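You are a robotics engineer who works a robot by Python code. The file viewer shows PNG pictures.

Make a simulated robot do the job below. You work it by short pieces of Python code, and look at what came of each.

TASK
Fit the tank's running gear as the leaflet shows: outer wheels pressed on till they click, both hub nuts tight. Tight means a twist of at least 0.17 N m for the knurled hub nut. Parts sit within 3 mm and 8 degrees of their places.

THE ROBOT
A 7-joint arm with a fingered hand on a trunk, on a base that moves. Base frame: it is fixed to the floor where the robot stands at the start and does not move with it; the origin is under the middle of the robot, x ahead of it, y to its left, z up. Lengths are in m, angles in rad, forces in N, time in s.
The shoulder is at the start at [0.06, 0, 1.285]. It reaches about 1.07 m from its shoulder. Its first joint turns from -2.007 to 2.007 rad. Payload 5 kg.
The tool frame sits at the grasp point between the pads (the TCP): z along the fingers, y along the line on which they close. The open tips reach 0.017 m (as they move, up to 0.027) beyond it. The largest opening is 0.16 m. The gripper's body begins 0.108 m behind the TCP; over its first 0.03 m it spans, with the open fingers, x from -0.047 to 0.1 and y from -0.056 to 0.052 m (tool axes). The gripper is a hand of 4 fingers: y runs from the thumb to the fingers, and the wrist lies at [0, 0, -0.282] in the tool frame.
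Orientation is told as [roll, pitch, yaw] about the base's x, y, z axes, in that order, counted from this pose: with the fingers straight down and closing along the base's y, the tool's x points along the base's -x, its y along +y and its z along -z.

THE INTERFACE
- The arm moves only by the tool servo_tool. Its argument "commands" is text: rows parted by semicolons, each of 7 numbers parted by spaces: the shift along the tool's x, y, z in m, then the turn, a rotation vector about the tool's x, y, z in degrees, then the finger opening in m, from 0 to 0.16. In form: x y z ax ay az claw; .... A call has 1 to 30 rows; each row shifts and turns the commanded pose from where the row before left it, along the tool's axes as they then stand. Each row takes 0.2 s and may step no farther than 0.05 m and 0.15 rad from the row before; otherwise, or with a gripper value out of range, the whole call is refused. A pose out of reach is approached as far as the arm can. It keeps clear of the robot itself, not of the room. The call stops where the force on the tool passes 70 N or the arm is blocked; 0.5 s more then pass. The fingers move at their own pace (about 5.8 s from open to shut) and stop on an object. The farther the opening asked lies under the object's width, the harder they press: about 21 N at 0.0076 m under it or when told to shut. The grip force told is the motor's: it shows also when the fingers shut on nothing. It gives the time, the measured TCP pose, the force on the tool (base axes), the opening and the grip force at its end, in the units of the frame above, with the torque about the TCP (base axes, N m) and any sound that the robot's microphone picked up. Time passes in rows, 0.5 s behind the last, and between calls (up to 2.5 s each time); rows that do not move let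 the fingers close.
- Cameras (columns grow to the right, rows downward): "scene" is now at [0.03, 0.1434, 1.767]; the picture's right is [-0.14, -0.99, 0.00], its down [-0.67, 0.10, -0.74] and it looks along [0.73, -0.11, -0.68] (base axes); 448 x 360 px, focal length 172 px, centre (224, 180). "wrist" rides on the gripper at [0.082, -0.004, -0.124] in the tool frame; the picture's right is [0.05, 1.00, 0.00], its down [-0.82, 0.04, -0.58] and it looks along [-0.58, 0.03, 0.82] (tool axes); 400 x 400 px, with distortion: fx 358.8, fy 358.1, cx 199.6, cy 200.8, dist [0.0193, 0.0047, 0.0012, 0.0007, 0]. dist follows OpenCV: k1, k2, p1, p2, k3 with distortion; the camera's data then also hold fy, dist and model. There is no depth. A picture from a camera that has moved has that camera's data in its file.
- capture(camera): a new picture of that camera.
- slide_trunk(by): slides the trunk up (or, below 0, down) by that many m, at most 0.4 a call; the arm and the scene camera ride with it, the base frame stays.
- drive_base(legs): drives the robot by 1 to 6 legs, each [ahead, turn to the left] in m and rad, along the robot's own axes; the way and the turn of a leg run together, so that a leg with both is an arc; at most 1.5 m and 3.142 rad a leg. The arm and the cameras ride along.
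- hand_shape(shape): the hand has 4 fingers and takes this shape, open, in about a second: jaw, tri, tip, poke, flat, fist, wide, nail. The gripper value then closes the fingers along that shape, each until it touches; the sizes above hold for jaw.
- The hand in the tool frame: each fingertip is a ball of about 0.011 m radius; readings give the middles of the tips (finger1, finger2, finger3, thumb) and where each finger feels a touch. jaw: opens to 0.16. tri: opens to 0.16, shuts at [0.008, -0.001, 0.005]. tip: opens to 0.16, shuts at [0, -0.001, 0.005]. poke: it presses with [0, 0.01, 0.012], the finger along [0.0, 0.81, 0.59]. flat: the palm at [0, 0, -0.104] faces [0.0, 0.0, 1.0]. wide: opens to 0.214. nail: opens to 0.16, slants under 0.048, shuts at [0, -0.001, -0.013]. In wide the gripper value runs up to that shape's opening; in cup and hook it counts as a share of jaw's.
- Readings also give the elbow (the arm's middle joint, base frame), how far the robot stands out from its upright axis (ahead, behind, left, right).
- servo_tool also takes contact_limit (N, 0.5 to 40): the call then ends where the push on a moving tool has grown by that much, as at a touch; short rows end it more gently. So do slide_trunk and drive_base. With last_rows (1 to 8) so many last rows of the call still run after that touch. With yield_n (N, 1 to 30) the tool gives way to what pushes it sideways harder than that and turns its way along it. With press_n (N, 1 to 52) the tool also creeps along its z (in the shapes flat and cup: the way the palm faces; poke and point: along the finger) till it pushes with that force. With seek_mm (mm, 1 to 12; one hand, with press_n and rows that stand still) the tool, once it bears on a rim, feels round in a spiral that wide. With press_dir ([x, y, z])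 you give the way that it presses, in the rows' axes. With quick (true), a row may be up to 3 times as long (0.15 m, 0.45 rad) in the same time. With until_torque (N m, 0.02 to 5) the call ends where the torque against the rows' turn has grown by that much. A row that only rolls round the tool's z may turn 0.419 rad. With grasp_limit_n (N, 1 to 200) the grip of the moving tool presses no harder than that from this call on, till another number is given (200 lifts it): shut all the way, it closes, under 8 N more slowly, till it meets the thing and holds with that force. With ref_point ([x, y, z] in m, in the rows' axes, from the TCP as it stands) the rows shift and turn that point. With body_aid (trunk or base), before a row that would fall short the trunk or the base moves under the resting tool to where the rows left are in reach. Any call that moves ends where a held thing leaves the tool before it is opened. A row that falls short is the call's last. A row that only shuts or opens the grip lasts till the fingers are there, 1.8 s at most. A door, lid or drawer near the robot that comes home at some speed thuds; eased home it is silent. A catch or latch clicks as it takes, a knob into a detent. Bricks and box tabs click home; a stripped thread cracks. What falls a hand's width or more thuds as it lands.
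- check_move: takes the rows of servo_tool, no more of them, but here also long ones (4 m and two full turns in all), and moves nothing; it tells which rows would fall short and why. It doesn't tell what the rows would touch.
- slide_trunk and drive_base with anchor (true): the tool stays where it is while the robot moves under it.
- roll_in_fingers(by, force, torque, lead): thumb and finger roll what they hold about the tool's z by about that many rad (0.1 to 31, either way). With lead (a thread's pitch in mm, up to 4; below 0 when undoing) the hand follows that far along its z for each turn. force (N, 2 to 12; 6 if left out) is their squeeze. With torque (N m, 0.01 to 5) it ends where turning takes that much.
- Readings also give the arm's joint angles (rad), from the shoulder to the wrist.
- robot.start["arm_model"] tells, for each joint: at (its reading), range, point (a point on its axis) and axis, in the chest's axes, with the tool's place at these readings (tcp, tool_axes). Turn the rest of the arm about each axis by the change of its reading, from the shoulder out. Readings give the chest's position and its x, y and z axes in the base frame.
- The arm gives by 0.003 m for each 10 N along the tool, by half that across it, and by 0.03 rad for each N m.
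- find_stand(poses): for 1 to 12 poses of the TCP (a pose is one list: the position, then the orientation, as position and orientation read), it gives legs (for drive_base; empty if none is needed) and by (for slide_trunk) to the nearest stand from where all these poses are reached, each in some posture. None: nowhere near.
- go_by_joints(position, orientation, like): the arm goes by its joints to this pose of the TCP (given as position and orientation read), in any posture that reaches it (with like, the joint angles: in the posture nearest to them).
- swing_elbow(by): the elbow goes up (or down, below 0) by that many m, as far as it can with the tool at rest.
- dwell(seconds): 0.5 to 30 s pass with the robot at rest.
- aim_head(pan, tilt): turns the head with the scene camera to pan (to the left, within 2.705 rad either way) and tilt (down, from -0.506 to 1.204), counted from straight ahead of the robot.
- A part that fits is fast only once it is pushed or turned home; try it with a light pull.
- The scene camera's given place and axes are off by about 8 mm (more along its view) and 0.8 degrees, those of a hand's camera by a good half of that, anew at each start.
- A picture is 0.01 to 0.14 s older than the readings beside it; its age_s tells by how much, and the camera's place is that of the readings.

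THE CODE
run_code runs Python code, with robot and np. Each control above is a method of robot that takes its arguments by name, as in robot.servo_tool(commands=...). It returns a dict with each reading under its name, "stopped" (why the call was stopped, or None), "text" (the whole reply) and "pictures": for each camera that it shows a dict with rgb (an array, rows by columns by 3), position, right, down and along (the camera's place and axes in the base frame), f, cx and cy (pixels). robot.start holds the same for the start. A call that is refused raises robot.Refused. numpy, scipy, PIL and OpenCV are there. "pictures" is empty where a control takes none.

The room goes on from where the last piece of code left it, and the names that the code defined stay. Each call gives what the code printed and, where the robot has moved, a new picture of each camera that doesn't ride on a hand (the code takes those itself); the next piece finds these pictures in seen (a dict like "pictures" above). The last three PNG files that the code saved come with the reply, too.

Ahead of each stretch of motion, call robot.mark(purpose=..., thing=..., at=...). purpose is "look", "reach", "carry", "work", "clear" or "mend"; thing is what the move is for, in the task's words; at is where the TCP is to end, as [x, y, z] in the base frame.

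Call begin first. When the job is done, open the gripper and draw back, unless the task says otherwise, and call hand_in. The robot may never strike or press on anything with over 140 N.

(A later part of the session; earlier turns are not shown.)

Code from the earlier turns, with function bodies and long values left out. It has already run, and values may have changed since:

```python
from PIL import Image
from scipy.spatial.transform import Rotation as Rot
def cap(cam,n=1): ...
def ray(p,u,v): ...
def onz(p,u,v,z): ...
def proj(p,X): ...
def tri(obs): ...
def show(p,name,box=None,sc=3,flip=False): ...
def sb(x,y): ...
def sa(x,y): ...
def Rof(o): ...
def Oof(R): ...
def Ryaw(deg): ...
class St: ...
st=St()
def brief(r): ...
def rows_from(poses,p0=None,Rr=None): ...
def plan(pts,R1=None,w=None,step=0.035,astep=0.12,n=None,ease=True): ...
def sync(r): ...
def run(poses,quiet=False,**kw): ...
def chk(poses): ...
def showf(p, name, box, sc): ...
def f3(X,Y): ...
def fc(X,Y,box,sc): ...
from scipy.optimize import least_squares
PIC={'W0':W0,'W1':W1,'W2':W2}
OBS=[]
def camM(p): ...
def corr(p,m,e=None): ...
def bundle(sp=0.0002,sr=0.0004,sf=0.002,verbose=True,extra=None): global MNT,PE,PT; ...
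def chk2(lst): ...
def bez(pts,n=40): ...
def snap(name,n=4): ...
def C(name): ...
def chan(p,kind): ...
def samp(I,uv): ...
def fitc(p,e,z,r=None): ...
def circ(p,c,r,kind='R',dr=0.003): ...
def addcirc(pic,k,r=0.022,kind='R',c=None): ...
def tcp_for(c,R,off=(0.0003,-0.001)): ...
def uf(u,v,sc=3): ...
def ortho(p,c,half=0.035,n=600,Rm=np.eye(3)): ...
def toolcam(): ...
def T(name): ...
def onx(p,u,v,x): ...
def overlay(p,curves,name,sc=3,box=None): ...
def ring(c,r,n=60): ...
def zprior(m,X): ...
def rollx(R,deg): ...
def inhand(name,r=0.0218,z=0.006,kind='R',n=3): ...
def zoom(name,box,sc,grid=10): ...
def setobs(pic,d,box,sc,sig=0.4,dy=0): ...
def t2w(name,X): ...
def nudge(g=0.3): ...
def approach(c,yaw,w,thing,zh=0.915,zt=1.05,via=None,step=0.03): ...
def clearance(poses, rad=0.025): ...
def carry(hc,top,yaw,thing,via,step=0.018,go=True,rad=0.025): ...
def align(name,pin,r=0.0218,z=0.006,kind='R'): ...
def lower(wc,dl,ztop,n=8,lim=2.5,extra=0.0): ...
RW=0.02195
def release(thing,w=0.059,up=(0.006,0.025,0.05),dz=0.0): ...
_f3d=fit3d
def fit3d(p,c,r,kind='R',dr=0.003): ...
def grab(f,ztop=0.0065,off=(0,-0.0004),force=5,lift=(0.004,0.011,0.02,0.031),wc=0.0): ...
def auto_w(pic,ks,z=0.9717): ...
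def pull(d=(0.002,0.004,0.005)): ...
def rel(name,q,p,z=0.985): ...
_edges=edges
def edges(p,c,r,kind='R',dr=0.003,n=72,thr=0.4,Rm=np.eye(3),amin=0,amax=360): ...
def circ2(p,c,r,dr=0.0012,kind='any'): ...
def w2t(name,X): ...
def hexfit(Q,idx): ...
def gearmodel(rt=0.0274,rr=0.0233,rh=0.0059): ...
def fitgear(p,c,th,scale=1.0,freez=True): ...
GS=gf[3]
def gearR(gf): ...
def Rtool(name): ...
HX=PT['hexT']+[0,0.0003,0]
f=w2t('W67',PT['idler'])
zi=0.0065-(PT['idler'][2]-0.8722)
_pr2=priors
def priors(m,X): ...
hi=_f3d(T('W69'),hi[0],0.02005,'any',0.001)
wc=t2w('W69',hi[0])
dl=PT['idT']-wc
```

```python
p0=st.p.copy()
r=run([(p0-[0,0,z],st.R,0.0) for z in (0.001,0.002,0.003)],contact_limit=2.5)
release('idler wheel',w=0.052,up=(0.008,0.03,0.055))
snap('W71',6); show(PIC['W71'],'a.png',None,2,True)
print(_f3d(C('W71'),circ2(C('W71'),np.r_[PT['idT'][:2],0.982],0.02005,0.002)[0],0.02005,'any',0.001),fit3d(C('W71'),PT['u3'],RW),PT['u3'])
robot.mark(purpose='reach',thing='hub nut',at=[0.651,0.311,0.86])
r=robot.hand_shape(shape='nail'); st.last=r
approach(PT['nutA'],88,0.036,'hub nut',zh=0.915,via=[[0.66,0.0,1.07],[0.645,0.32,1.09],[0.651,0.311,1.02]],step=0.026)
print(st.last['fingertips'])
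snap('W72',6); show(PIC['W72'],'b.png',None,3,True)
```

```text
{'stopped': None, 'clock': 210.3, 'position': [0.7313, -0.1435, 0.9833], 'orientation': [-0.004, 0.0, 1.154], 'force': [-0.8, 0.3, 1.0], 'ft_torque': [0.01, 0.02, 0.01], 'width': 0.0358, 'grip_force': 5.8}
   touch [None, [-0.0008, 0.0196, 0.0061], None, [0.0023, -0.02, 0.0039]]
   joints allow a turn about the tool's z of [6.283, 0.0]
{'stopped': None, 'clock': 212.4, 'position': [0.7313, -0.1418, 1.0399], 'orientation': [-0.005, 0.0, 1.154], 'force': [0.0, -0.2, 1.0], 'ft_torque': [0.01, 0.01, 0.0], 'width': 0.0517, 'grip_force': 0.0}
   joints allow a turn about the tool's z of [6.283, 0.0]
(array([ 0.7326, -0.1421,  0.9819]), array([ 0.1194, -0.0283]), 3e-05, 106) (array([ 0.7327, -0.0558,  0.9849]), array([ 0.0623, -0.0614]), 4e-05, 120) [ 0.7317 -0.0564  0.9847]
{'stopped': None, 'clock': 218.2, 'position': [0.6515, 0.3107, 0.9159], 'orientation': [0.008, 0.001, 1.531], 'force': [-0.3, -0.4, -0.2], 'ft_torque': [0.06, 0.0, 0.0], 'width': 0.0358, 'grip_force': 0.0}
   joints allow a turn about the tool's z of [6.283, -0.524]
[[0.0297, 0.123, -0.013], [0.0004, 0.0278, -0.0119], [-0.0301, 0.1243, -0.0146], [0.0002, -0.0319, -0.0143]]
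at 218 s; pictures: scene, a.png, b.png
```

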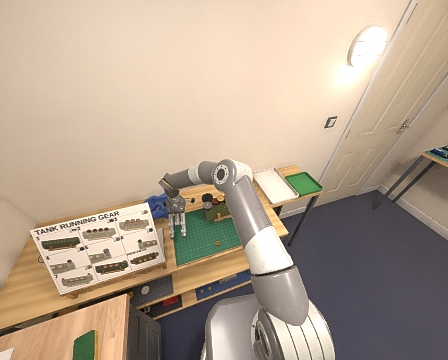

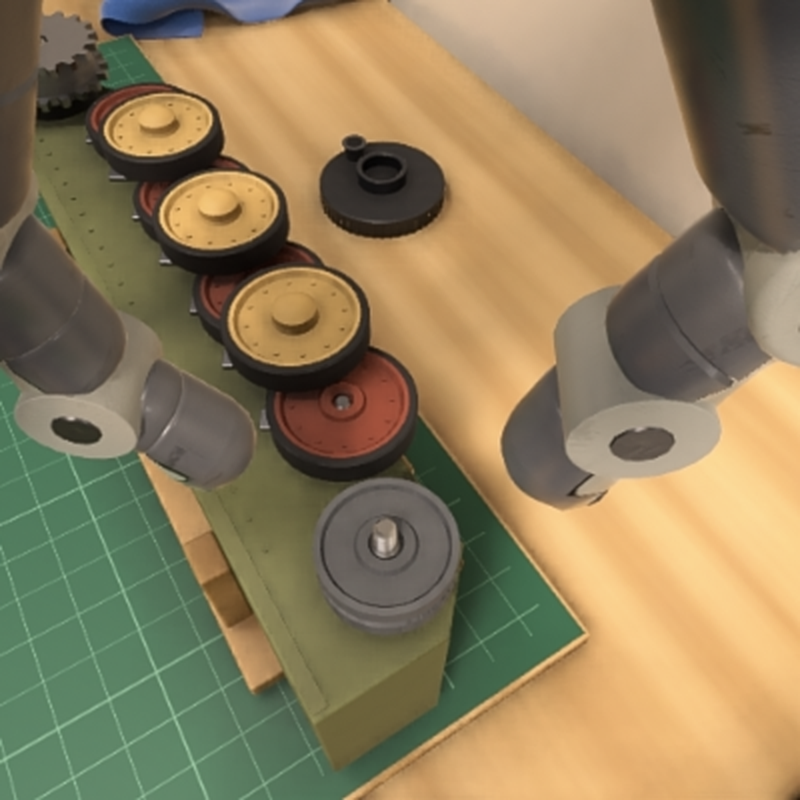

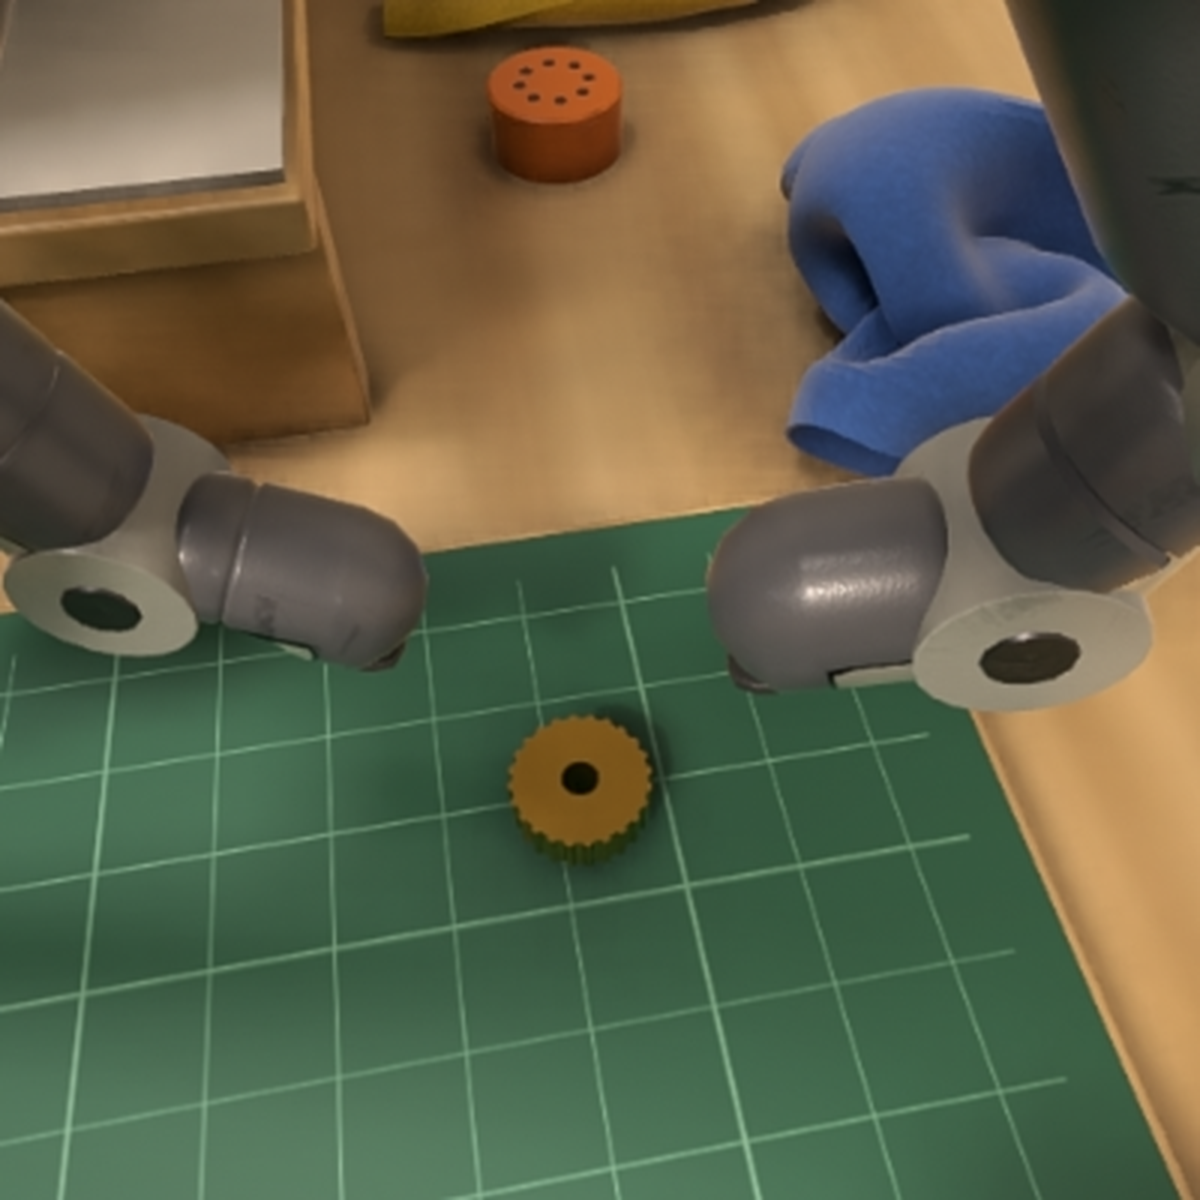

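```python
cn=circ2(C('W72'),onz(C('W72'),*f3(580,778),0.875),0.0031,0.001); print(cn,circ2(C('W72'),cn[0],0.0122,0.0012,'R'))
for k in ('W67','W59','W60'): print(k,circ2(C(k),PT['nutA'],0.0122,0.0012,'R'))
f=w2t('W72',cn[0]); print(f)
grab(f,ztop=-0.0147,off=(0,-0.0012),force=5,lift=(0.005,0.013,0.021,0.029))
snap('W73',6); show(PIC['W73'],'a.png',None,3,True)
```

```text
(array([0.6511, 0.3121, 0.875 ]), np.float64(0.0030887379585787574), np.float64(4.868871089604306e-05), 72) (array([0.6511, 0.3121, 0.875 ]), np.float64(0.011885605770521048), np.float64(0.00018181484233065637), 72)
W67 (array([0.6518, 0.3105, 0.875 ]), np.float64(0.011588614404986791), np.float64(0.00028521248546128745), 55)
W59 (array([0.6516, 0.3102, 0.875 ]), np.float64(0.011707900530651263), np.float64(0.00015569977705804598), 72)
W60 (array([0.6516, 0.3108, 0.875 ]), np.float64(0.011776934668850573), np.float64(0.00012234437234573143), 72)
[ 0.0011 -0.0009  0.0404]
{'stopped': None, 'clock': 222.0, 'position': [0.6483, 0.3093, 0.8589], 'orientation': [0.017, 0.0, 1.532], 'force': [-3.2, -0.4, 4.4], 'ft_torque': [-0.03, 0.49, 0.05], 'width': 0.0201, 'grip_force': 4.9}
   mean force [0.14, -0.16, 2.06]
   touch [[0.0302, 0.1169, 0.0014], [-0.0017, 0.0096, -0.0106], [-0.0302, 0.1155, 0.0017], [0.0, -0.0148, -0.0134]]
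   joints allow a turn about the tool's z of [6.283, -0.524]
[[0.0303, 0.1166, -0.008], [0.0012, 0.0186, -0.0121], [-0.0297, 0.1174, -0.0078], [-0.0001, -0.0247, -0.013]]
{'stopped': None, 'clock': 223.3, 'position': [0.6504, 0.3108, 0.8854], 'orientation': [0.001, 0.003, 1.531], 'force': [0.6, 0.0, -0.2], 'ft_torque': [0.01, 0.02, -0.01], 'width': 0.0198, 'grip_force': 5.0}
   touch [None, [-0.0009, 0.0104, -0.0118], None, [-0.0003, -0.0133, -0.0144]]
   joints allow a turn about the tool's z of [6.283, -0.524]
[[0.0294, 0.1052, -0.0004], [0.0012, 0.0186, -0.0121], [-0.0308, 0.0999, 0.0012], [-0.0001, -0.0247, -0.013]]
at 223 s; pictures: scene, a.png
```

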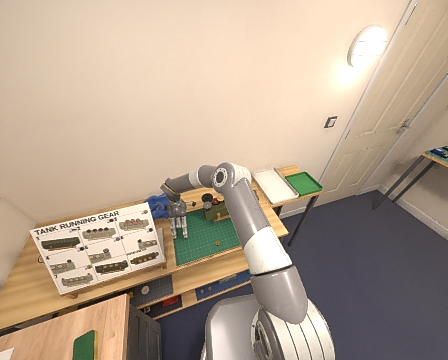

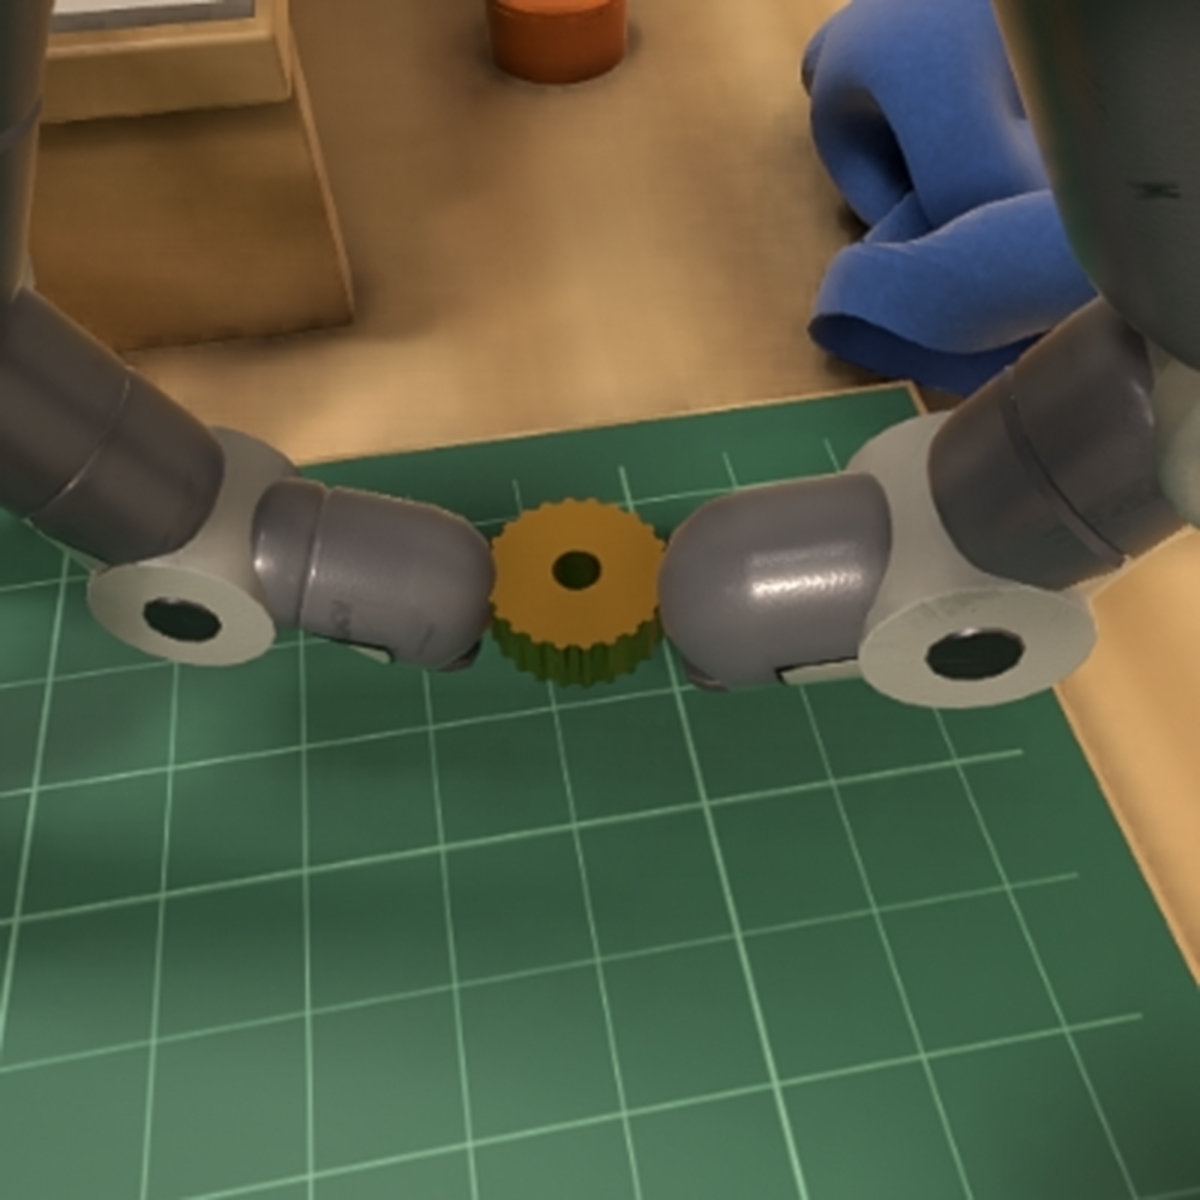

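```python
def nutfit(p,c,r=None,free=False):
    c=circ2(p,c,0.0031,0.0012)[0]
    e=_edges(p,c,0.0119,'R',0.0015,n=360,thr=0.45); D=np.array([ray(p,u,v)[1] for u,v in e]); o=np.array(p['position'])
    e2=_edges(p,c,0.0031,'nR',0.001,n=60); D2=np.array([ray(p,u,v)[1] for u,v in e2])
    def loc(x,D):
        Rm=Rot.from_rotvec([x[3],x[4],0]).as_matrix(); n=Rm[:,2]; Q=(o+D*(((x[:3]-o)@n)/(D@n))[:,None]-x[:3])@Rm
        return np.hypot(Q[:,0],Q[:,1]),np.arctan2(Q[:,1],Q[:,0])
    x=np.r_[c,0,0]; rr,a=loc(x,D); N=max(range(20,40),key=lambda n:abs(((rr-rr.mean())*np.exp(1j*n*a)).sum()))
    def f(x):
        rr,a=loc(x,D); r2,_=loc(x,D2)
        return np.r_[rr-x[5]-x[6]*np.cos(N*a)-x[7]*np.sin(N*a),r2-x[8],((x[5]-r) if r else (x[2]-c[2]))*100]
    s=least_squares(f,np.r_[x,0.0119,0,0,0.0031],loss='soft_l1',f_scale=0.0001,x_scale=[.001]*3+[.02]*2+[.001]*4); x=s.x
    return x[:3],np.degrees(x[3:5]),round(x[5],5),round(x[8],5),N,round(float(np.median(np.abs(s.fun))),5)
print(nutfit(C('W72'),cn[0])); print(nutfit(C('W54'),PT['nutB'])); print(nutfit(C('W35'),PT['nutB']))
RN=nutfit(C('W72'),cn[0])[2]
hn=nutfit(T('W73'),onz(T('W73'),*f3(577,570),-0.0147),RN); print(hn)
```

```text
(array([0.6511, 0.3122, 0.875 ]), array([-0.0298,  0.2669]), np.float64(0.01177), np.float64(0.00306), 24, 5e-05)
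(array([0.4885, 0.1139, 0.8747]), array([ 0.2198, -0.2398]), np.float64(0.01167), np.float64(0.00301), 24, 5e-05)
(array([0.4881, 0.1143, 0.8747]), array([ 0.994 , -0.5853]), np.float64(0.01174), np.float64(0.00299), 24, 7e-05)
(array([-0.002 , -0.0013, -0.0138]), array([ 0.6327, -0.4902]), np.float64(0.01177), np.float64(0.0031), 24, 7e-05)
at 223 s; pictures: none, as the robot has not moved
```

```python
RN=0.01174
hn=nutfit(T('W73'),hn[0],RN)
Rg=Ryaw(85); tg=PT['hexT']+[0,0,0.0185]-Rg@hn[0]
ps=plan(bez([[0.65,0.31,0.98],[0.655,0.28,1.04],tg+[0,0.01,0.035],tg+[0,0,0.025],tg]),Rg,step=0.016,astep=0.06)
print([np.round(p[0],3).tolist() for p in ps])
robot.mark(purpose='carry',thing='hub nut',at=[float(tg[0]),float(tg[1]),0.992])
r=run(ps); nudge(); print(r['fingertips'])
snap('W74',8); show(PIC['W74'],'a.png',None,3,True)
hn=nutfit(T('W74'),hn[0],RN); print(hn)
gf=fitgear(C('W74'),np.r_[HX[:2],0.986],-20,GS); print(gf, t2w('W74',hn[0]),fit3d(C('W74'),PT['w1'],RW))
```

```text
[[0.651, 0.31, 0.899], [0.651, 0.309, 0.912], [0.651, 0.307, 0.925], [0.651, 0.304, 0.939], [0.652, 0.299, 0.955], [0.653, 0.292, 0.97], [0.654, 0.281, 0.985], [0.655, 0.268, 0.998], [0.657, 0.252, 1.008], [0.659, 0.235, 1.016], [0.661, 0.218, 1.021], [0.662, 0.201, 1.024], [0.664, 0.185, 1.024], [0.665, 0.17, 1.023], [0.666, 0.157, 1.019], [0.667, 0.148, 1.011], [0.667, 0.146, 0.999]]
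{'stopped': None, 'clock': 227.2, 'position': [0.6667, 0.1455, 0.9985], 'orientation': [0.0, 0.004, 1.484], 'force': [0.1, -0.1, -0.6], 'ft_torque': [0.03, -0.06, 0.01], 'width': 0.0198, 'grip_force': 5.3}
   touch [None, [-0.0009, 0.0102, -0.0121], None, [0.0002, -0.014, -0.0142]]
   joints allow a turn about the tool's z of [6.283, -0.349]
[[0.0294, 0.1052, -0.0004], [0.0012, 0.0186, -0.0121], [-0.0308, 0.0999, 0.0012], [-0.0001, -0.0247, -0.013]]
(array([-0.0026, -0.0013, -0.0131]), array([ 0.8163, -1.778 ]), np.float64(0.01174), np.float64(0.00314), 24, 0.00015)
(array([0.6683, 0.1478, 0.9867]), array([ 0.4595, -0.5048]), np.float64(-20.410604071568233), np.float64(0.9968675365567066), 8e-05, np.int64(99)) [0.6675 0.1493 1.0118] (array([0.7041, 0.0973, 0.9716]), array([ 0.0783, -0.3941]), 4e-05, 80)
at 227 s; pictures: scene, a.png
```

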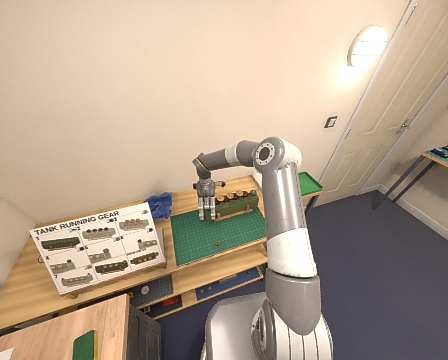

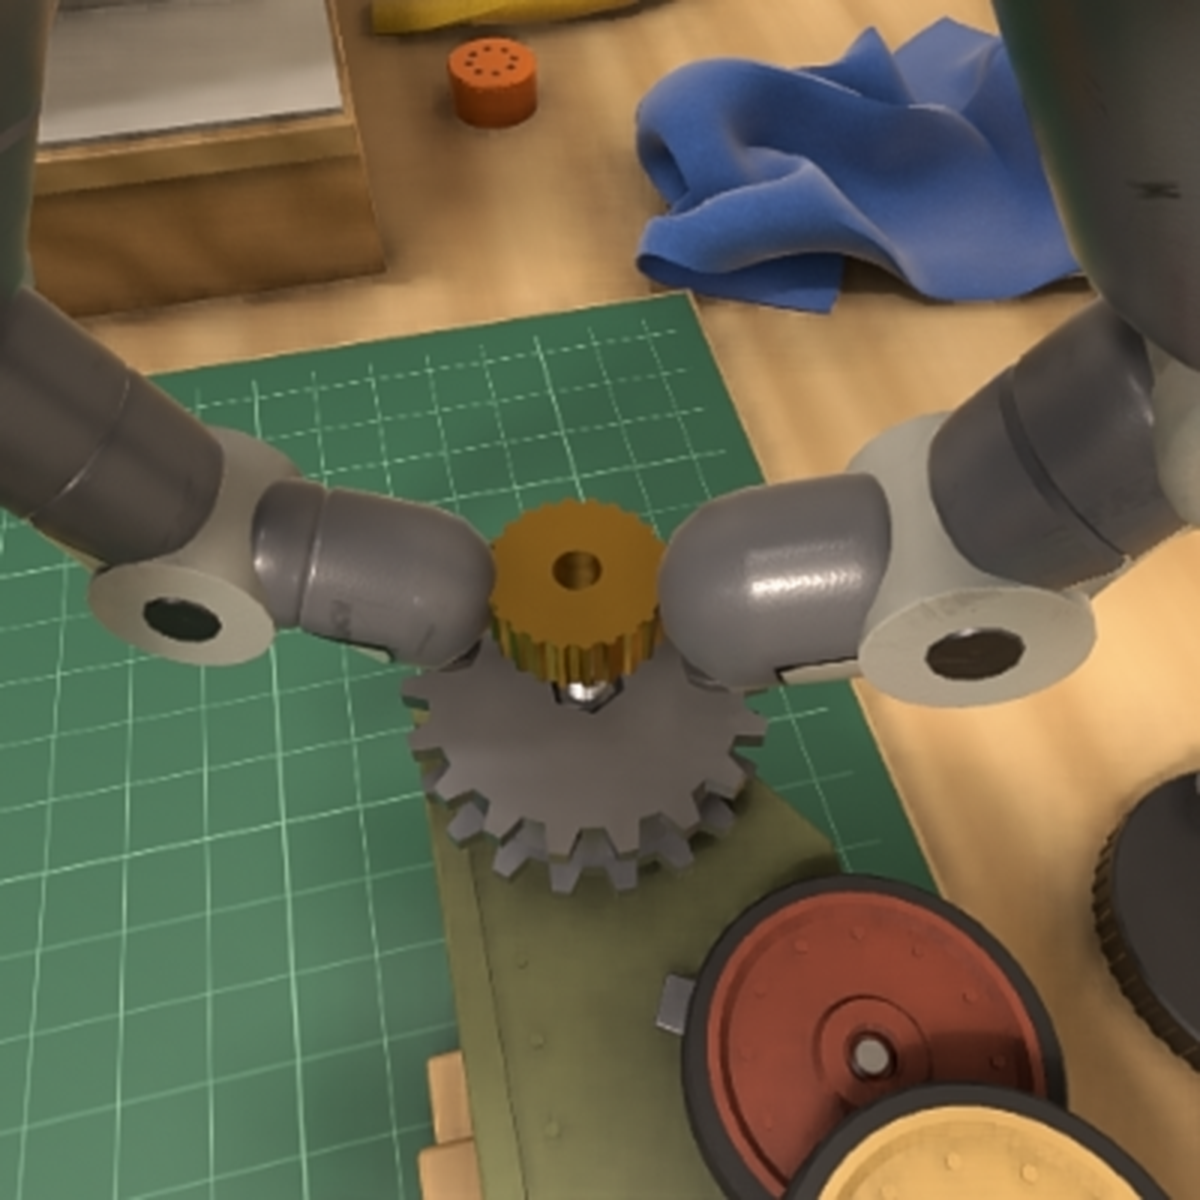

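```python
hn=nutfit(T('W73'),hn[0],RN); print(hn)
setobs('W74',dict(a1a=(671,972),a1b=(655,1024),p1=(872,1057),matBL=(690,293)),(0,0),3,0.5)
bundle(sp=0.001,sr=0.001,extra=priors,verbose=False); print(PE['W74'],PT['hexT'])
gf=fitgear(C('W74'),np.r_[HX[:2],0.9861],-20,GS,freez=False); print(gf)
wc=t2w('W74',hn[0]); dl=np.r_[(PT['hexT'][:2]+gf[0][:2])/2,0.9942]-wc; print(wc,dl)
print('nut bottom edge',onx(T('W73'),*f3(580,687),hn[0][0]+0.012))
r=lower(wc,dl,wc[2]-0.011,n=9,lim=2)
snap('W75',6); show(PIC['W75'],'a.png',None,3,True)
```

```text
(array([-0.0019, -0.0013, -0.014 ]), array([ 0.6779, -0.6365]), np.float64(0.01174), np.float64(0.0031), 24, 8e-05)
[ 0.0003 -0.0011 -0.0001  0.     -0.0001  0.0001] [0.6686 0.1476 0.9942]
(array([0.6685, 0.1473, 0.9861]), array([2.5317, 0.3748]), np.float64(-19.973082143671977), np.float64(1.0033773241070014), 0.00012, np.int64(98))
[0.6677 0.1475 1.0125] [ 0.0008 -0.     -0.0183]
nut bottom edge [ 0.0101 -0.0022 -0.0048]
seat z 0.9876564431189894
{'stopped': None, 'clock': 229.3, 'position': [0.6685, 0.146, 0.9891], 'orientation': [0.0, 0.005, 1.484], 'force': [0.1, 0.0, 0.6], 'ft_torque': [-0.02, -0.01, 0.01], 'width': 0.0198, 'grip_force': 5.2}
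   touch [None, [-0.0012, 0.0098, -0.0127], None, [-0.0009, -0.0143, -0.0136]]
   joints allow a turn about the tool's z of [6.283, -0.349]
at 229 s; pictures: scene, a.png
```

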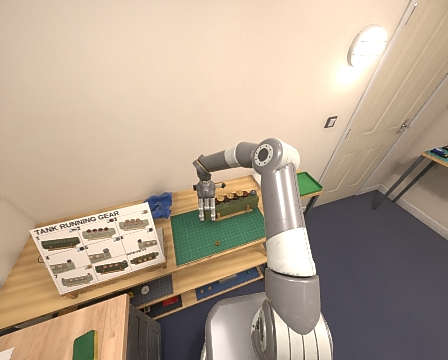

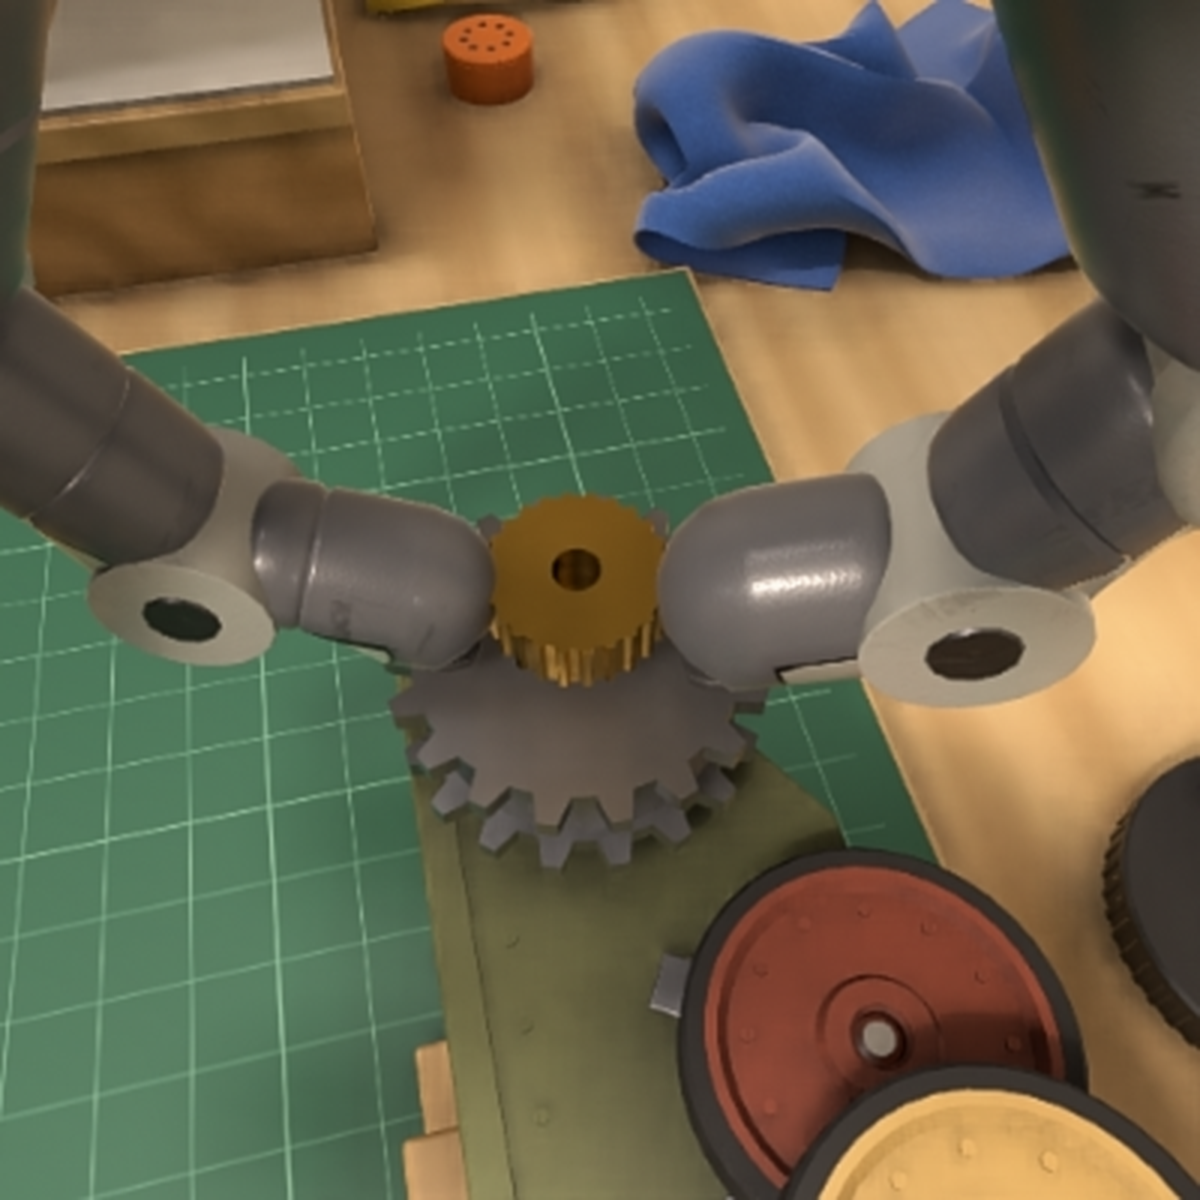

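```python
robot.mark(purpose='work',thing='hub nut',at=[0.6685,0.1475,0.986])
r=run([(st.p,st.R,0.0)]*4,press_n=2)
snap('W76',6); Image.fromarray(zoom('W76',(120,150,270,300),7)).save('a.png')
def nutz(name,xy):
    # height of the nut's top from its bore's centre, given the axis; and the same for the red wheel as a check
    c=circ2(T(name),onz(T(name),*f3(*NUTPX),-0.014),0.0031,0.0015)[0]; return c,t2w(name,c)
NUTPX=(577,570)
print(nutz('W73',0),nutz('W75',0),nutz('W76',0)); print(fit3d(T('W75'),w2t('W75',PT['w1']),RW),fit3d(T('W76'),w2t('W76',PT['w1']),RW))
```

```text
{'stopped': None, 'clock': 230.4, 'position': [0.6688, 0.1459, 0.9858], 'orientation': [-0.001, 0.005, 1.484], 'force': [-0.4, 1.6, 2.1], 'ft_torque': [-0.02, 0.01, 0.01], 'width': 0.0187, 'grip_force': 3.5}
   mean force [-0.75, 0.74, 0.4]
   touch [None, [-0.0008, 0.0105, -0.0124], None, [-0.0012, -0.0137, -0.0136]]
   joints allow a turn about the tool's z of [6.283, -0.349]
(array([-0.0018, -0.0013, -0.014 ]), array([0.6512, 0.3131, 0.9003])) (array([-0.0019, -0.0012, -0.014 ]), array([0.6693, 0.148 , 1.0028])) (array([-0.0025, -0.001 , -0.014 ]), array([0.668 , 0.1493, 1.0004]))
(array([ 0.046 , -0.0413,  0.0169]), array([ 0.0981, -0.1056]), 3e-05, 81) (array([ 0.0465, -0.0415,  0.0147]), array([ 0.3593, -0.2324]), 3e-05, 81)
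at 230 s; pictures: scene, a.png
```

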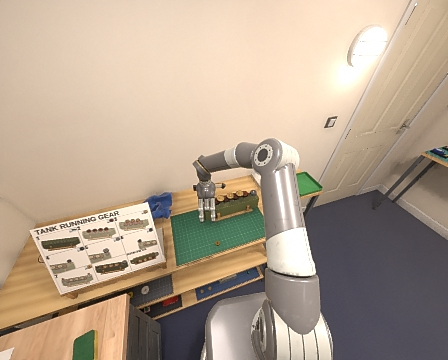

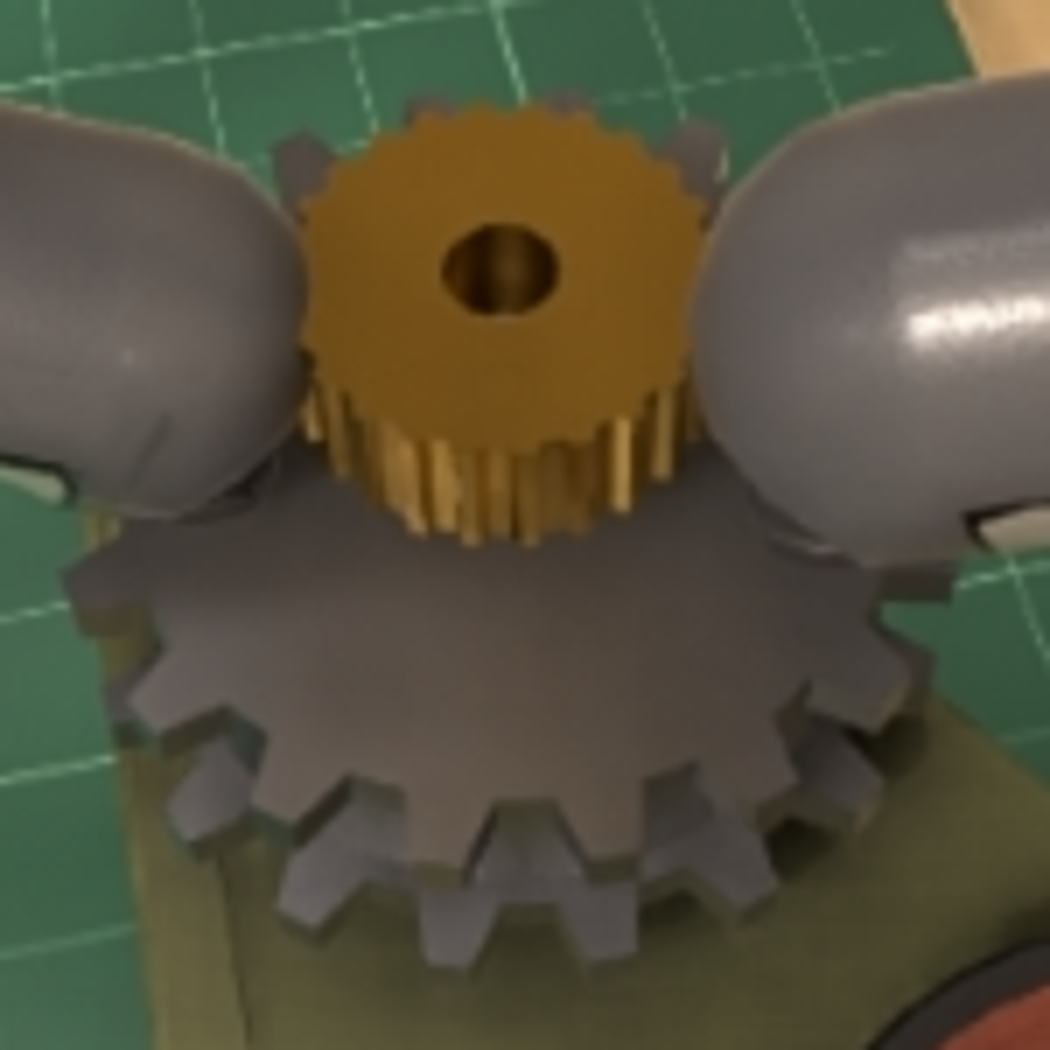

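```python
r=robot.roll_in_fingers(by=1.6,force=5,lead=1.0,torque=0.22); st.last=r; print(r['text'])
snap('W77',6); show(PIC['W77'],'a.png',None,3,True)
```

```text
clock: 236.2
position: [0.6634, 0.1467, 0.9847]
orientation: [0.002, -0.002, -0.112]
force: [-0.5, 0.2, -0.2]
mean force: [-1.72, 2.11, 0.8]
ft_torque: [0.0, -0.03, 0.0]
width: 0.0254
grip_force: 0.1
shape: nail
fingertips: [[0.0306, 0.1002, 0.0022], [0.0001, 0.0221, -0.0118], [-0.0304, 0.1004, 0.002], [-0.0006, -0.0257, -0.0141]]
joint angles: [0.009, 0.866, 0.36, 1.518, -0.625, 0.958, -1.223]
elbow: [0.3775, 0.0092, 1.5017]
trunk travel left (down, up): [-0.893, 0.097]
robot x, y, heading: [0.0016, 0.0036, 0.002]
stands out: [0.724, 0.302, 0.345, 0.345]
chest position: [0.0003, 0.0001, 1.2827]
chest axes: [[1.0, -0.0003, 0.0], [0.0003, 1.0, -0.0003], [0.0, 0.0003, 1.0]]
head pan, tilt: [-0.145, 0.744]
fingers rolled: 1.606
strokes: 2
at 236 s; pictures: scene, a.png
```

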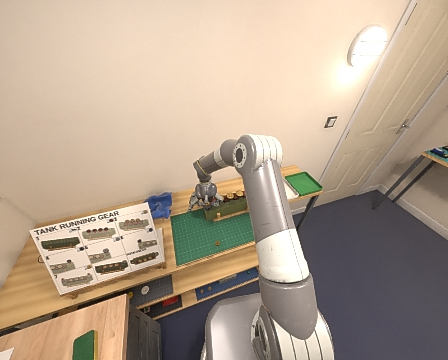

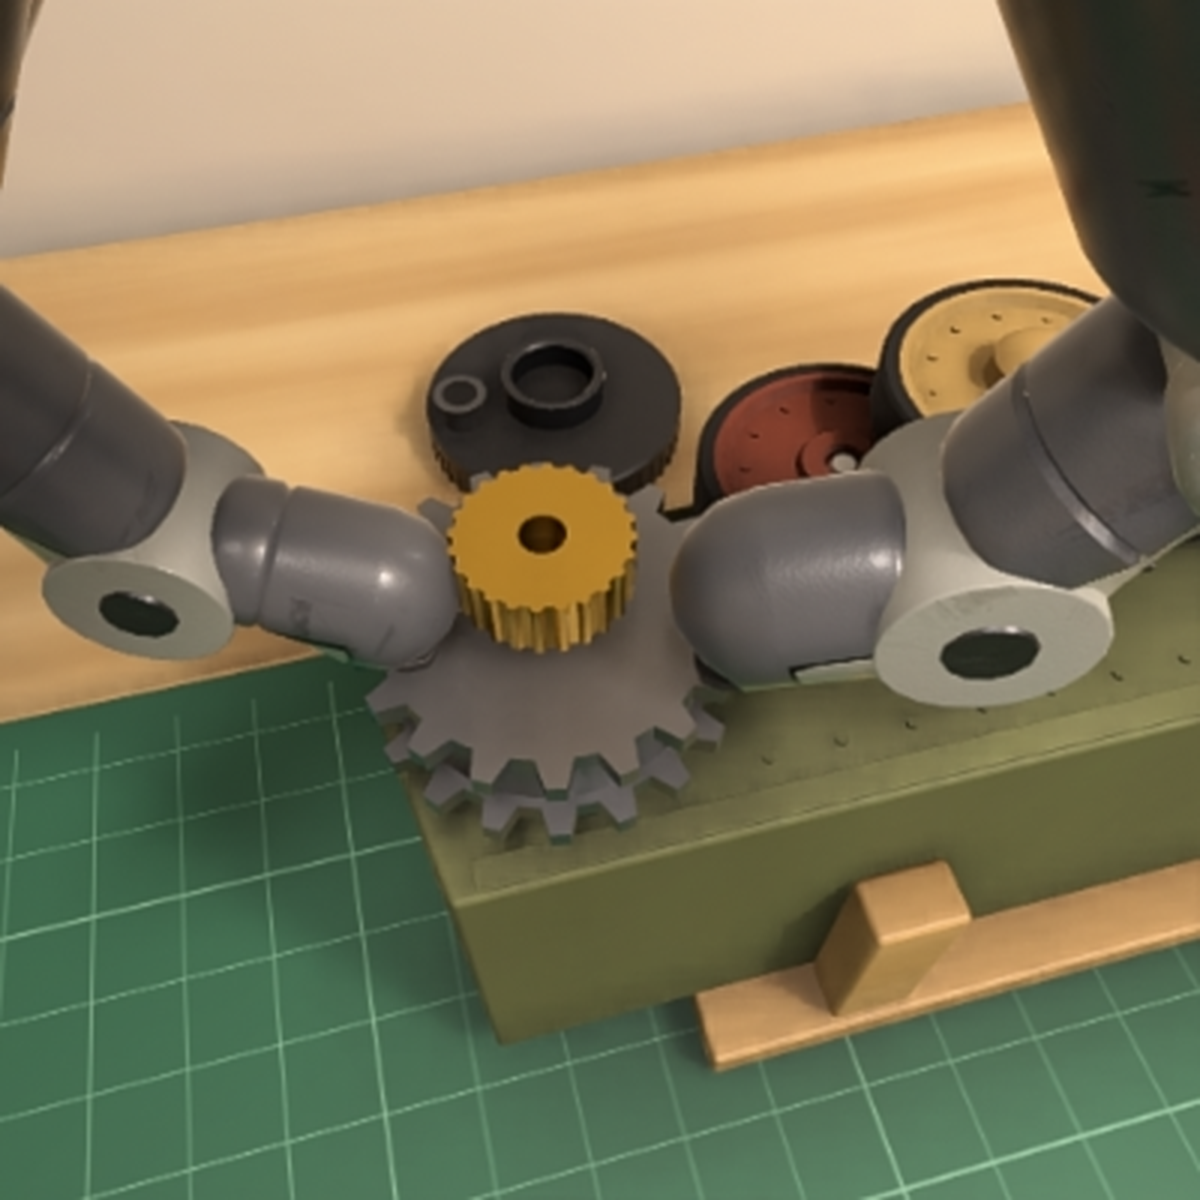

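```python
sync(r); st.w=0.0254
def nutstate(name,px,ref='gear'):
    n=nutfit(T(name),onz(T(name),*f3(*px),-0.015),RN); nw=t2w(name,n[0]); print('nut tool',n,'world',nw)
    if ref=='gear':
        g=fitgear(C(name),np.r_[nw[:2],nw[2]-0.0145],-20,GS); print('gear',g,'nut-gear',nw-g[0])
        ax=g[0]
    else:
        g=_f3d(C(name),circ2(C(name),np.r_[nw[:2],nw[2]-0.0145],0.02005,0.0015)[0],0.02005,'any',0.001); print('idler',g,'nut-idler',nw-g[0]); ax=g[0]
    # height where the bore's ray meets the reference axis
    o=C(name)['position']; d=nw-o; t=((ax-o)[:2]@d[:2])/(d[:2]@d[:2]); print('height by axis',(o+t*d-ax))
    return n[0]
nt=nutstate('W77',(542,534))
```

```text
nut tool (array([-0.0052,  0.0033, -0.0169]), array([ 0.1893, -0.8228]), np.float64(0.01174), np.float64(0.00309), 24, 6e-05) world [0.6706 0.1479 1.0011]
gear (array([0.6694, 0.1481, 0.9862]), array([ 0.1656, -0.332 ]), np.float64(-20.253309926614918), np.float64(0.9968675394098808), 8e-05, np.int64(96)) nut-gear [ 0.0012 -0.0002  0.0149]
height by axis [ 0.     -0.0002  0.0164]
at 236 s; pictures: none, as the robot has not moved
```

```python
REF=np.array([0,-0.0012,0])
def yawof(R): return np.degrees(Oof(R)[2])
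A=st.p+st.R@np.array([-0.0046,0.0034,0])+[0,0,0.0015]
R1=Ryaw(yawof(st.R)); p1=A-R1@REF
r=run([(p1,R1,0.0254),(p1,R1,0.0254),(p1,R1,0.0)],grasp_limit_n=6); print(r['fingertips'])
def twist(deg,step=20,w=None,**kw):
    n=int(np.ceil(abs(deg)/step)); w=st.w if w is None else w
    A=st.p+st.R@REF
    r=robot.servo_tool(commands='; '.join(['0 0 0 0 0 %.3f %.4f'%(deg/n,w)]*n),ref_point=REF.tolist(),**kw); st.last=r; st.w=w
    st.R=st.R@Rot.from_euler('z',deg,degrees=True).as_matrix(); st.p=A-st.R@REF
    if r['stopped']: sync(r)
    brief(r); return r
r=twist(96,step=16,until_torque=0.09)
snap('W78',6); show(PIC['W78'],'a.png',None,3,True)
```

```text
{'stopped': None, 'clock': 237.9, 'position': [0.6673, 0.1517, 0.986], 'orientation': [0.002, -0.002, -0.112], 'force': [-2.3, -1.0, -0.1], 'ft_torque': [0.0, -0.01, -0.04], 'width': 0.0185, 'grip_force': 4.9}
   mean force [-0.63, 0.4, 0.15]
   touch [None, [-0.0019, 0.0099, -0.0121], None, [-0.0025, -0.0141, -0.0143]]
   joints allow a turn about the tool's z of [5.585, -1.92]
[[0.0297, 0.1127, -0.0063], [-0.0001, 0.018, -0.0113], [-0.031, 0.1138, -0.0058], [0.0003, -0.0239, -0.0135]]
{'stopped': None, 'clock': 239.5, 'position': [0.6702, 0.1497, 0.9859], 'orientation': [-0.005, -0.003, -1.798], 'force': [2.8, 2.1, 0.1], 'ft_torque': [0.0, 0.01, 0.05], 'width': 0.0182, 'grip_force': 6.0}
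   touch [None, [-0.0005, 0.0113, -0.0101], None, [-0.0017, -0.0125, -0.0137]]
   joints allow a turn about the tool's z of [4.014, -3.665]
at 239 s; pictures: scene, a.png
```

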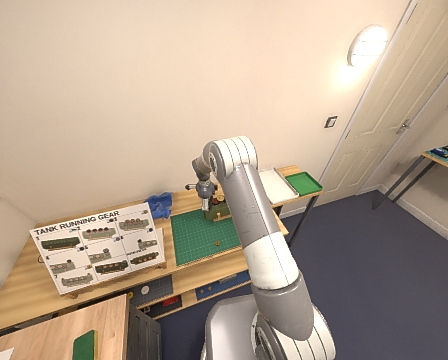

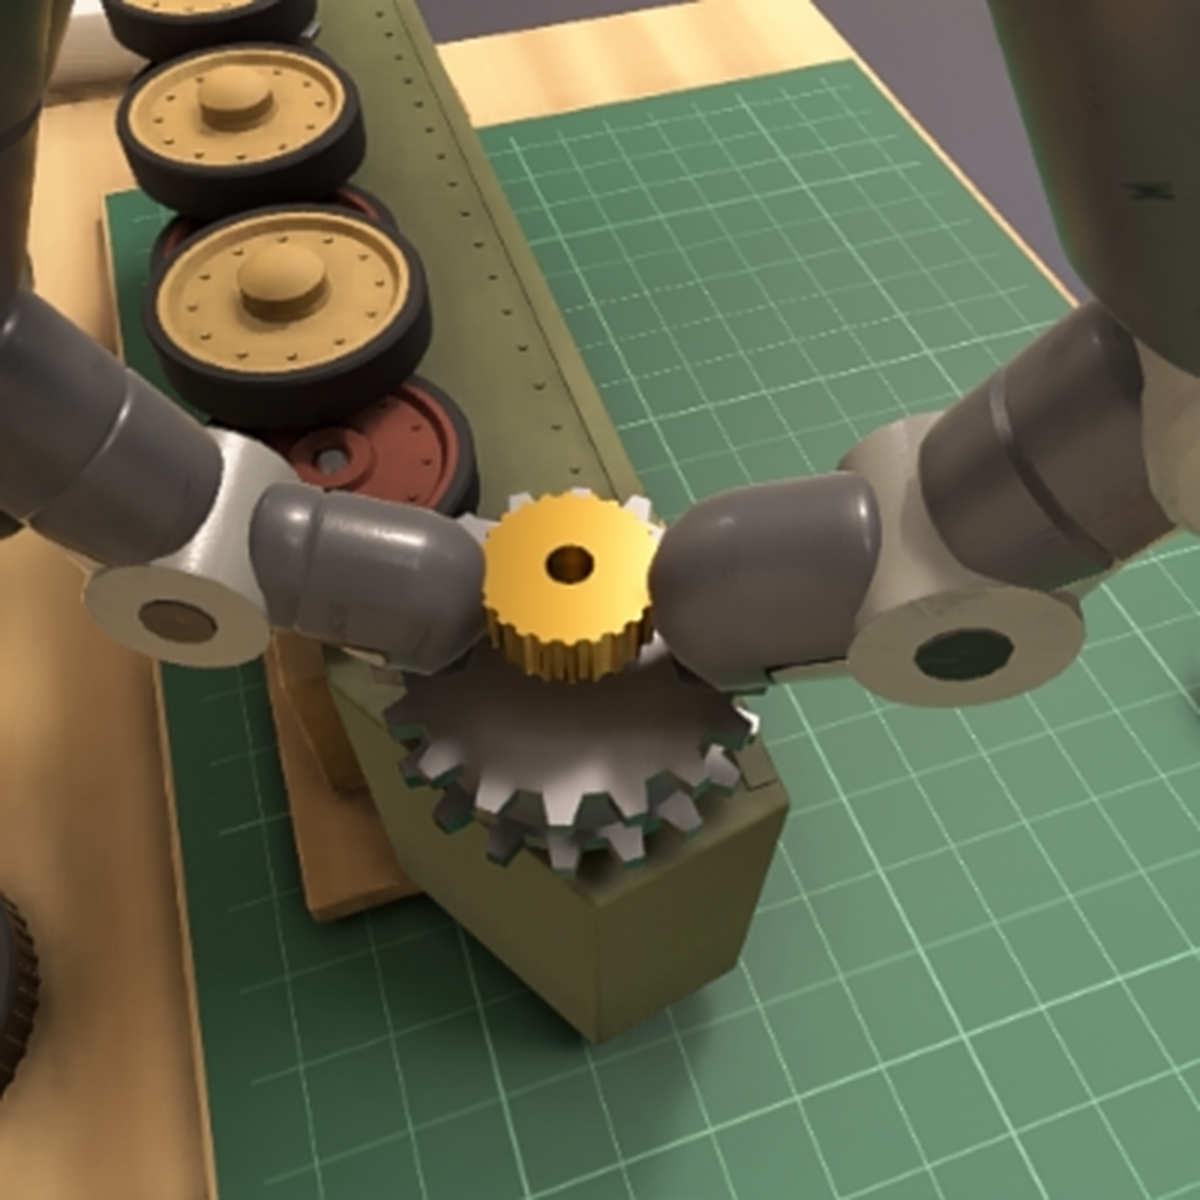

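```python
nt=nutstate('W78',(570,564))
def back(deg,dA,w=0.031):
    # open, then turn back about the nut's axis, trimming the axis on the way
    d=st.R.T@np.array(dA); n=int(np.ceil(deg/23.5)); A=st.p+st.R@REF+dA
    rows=['0 0 0 0 0 0 %.4f'%w,'%.5f %.5f %.5f 0 0 -6 %.4f'%(*d,w)]+['0 0 0 0 0 %.3f %.4f'%(-(deg-6)/n,w)]*n
    r=robot.servo_tool(commands='; '.join(rows),ref_point=REF.tolist()); st.last=r; st.w=w
    st.R=st.R@Rot.from_euler('z',-deg,degrees=True).as_matrix(); st.p=A-st.R@REF
    if r['stopped']: sync(r)
    brief(r); return r
dA=st.R@np.array([nt[0]-REF[0],nt[1]-REF[1],0])*0.8; print(dA); assert np.abs(dA).max()<0.003
r=back(186,dA)
snap('W79',6); show(PIC['W79'],'a.png',None,3,True)
```

```text
nut tool (array([-0.0032, -0.0003, -0.0134]), array([ 1.1063, -2.9632]), np.float64(0.01174), np.float64(0.0031), 24, 0.00016) world [0.6697 0.1463 0.9995]
gear (array([0.6705, 0.1504, 0.9904]), array([1.609 , 6.4658]), np.float64(-22.110290289950786), np.float64(0.9968675222082621), 0.00024, np.int64(107)) nut-gear [-0.0008 -0.0041  0.0091]
height by axis [-0.0003  0.      0.0145]
[ 0.0002 -0.0026  0.    ]
{'stopped': None, 'clock': 242.7, 'position': [0.6659, 0.1468, 0.9865], 'orientation': [0.002, 0.001, 1.458], 'force': [-0.2, -0.1, -1.1], 'ft_torque': [-0.02, -0.02, 0.02], 'width': 0.032, 'grip_force': 0.0}
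   joints allow a turn about the tool's z of [6.283, -0.349]
at 243 s; pictures: scene, a.png
```

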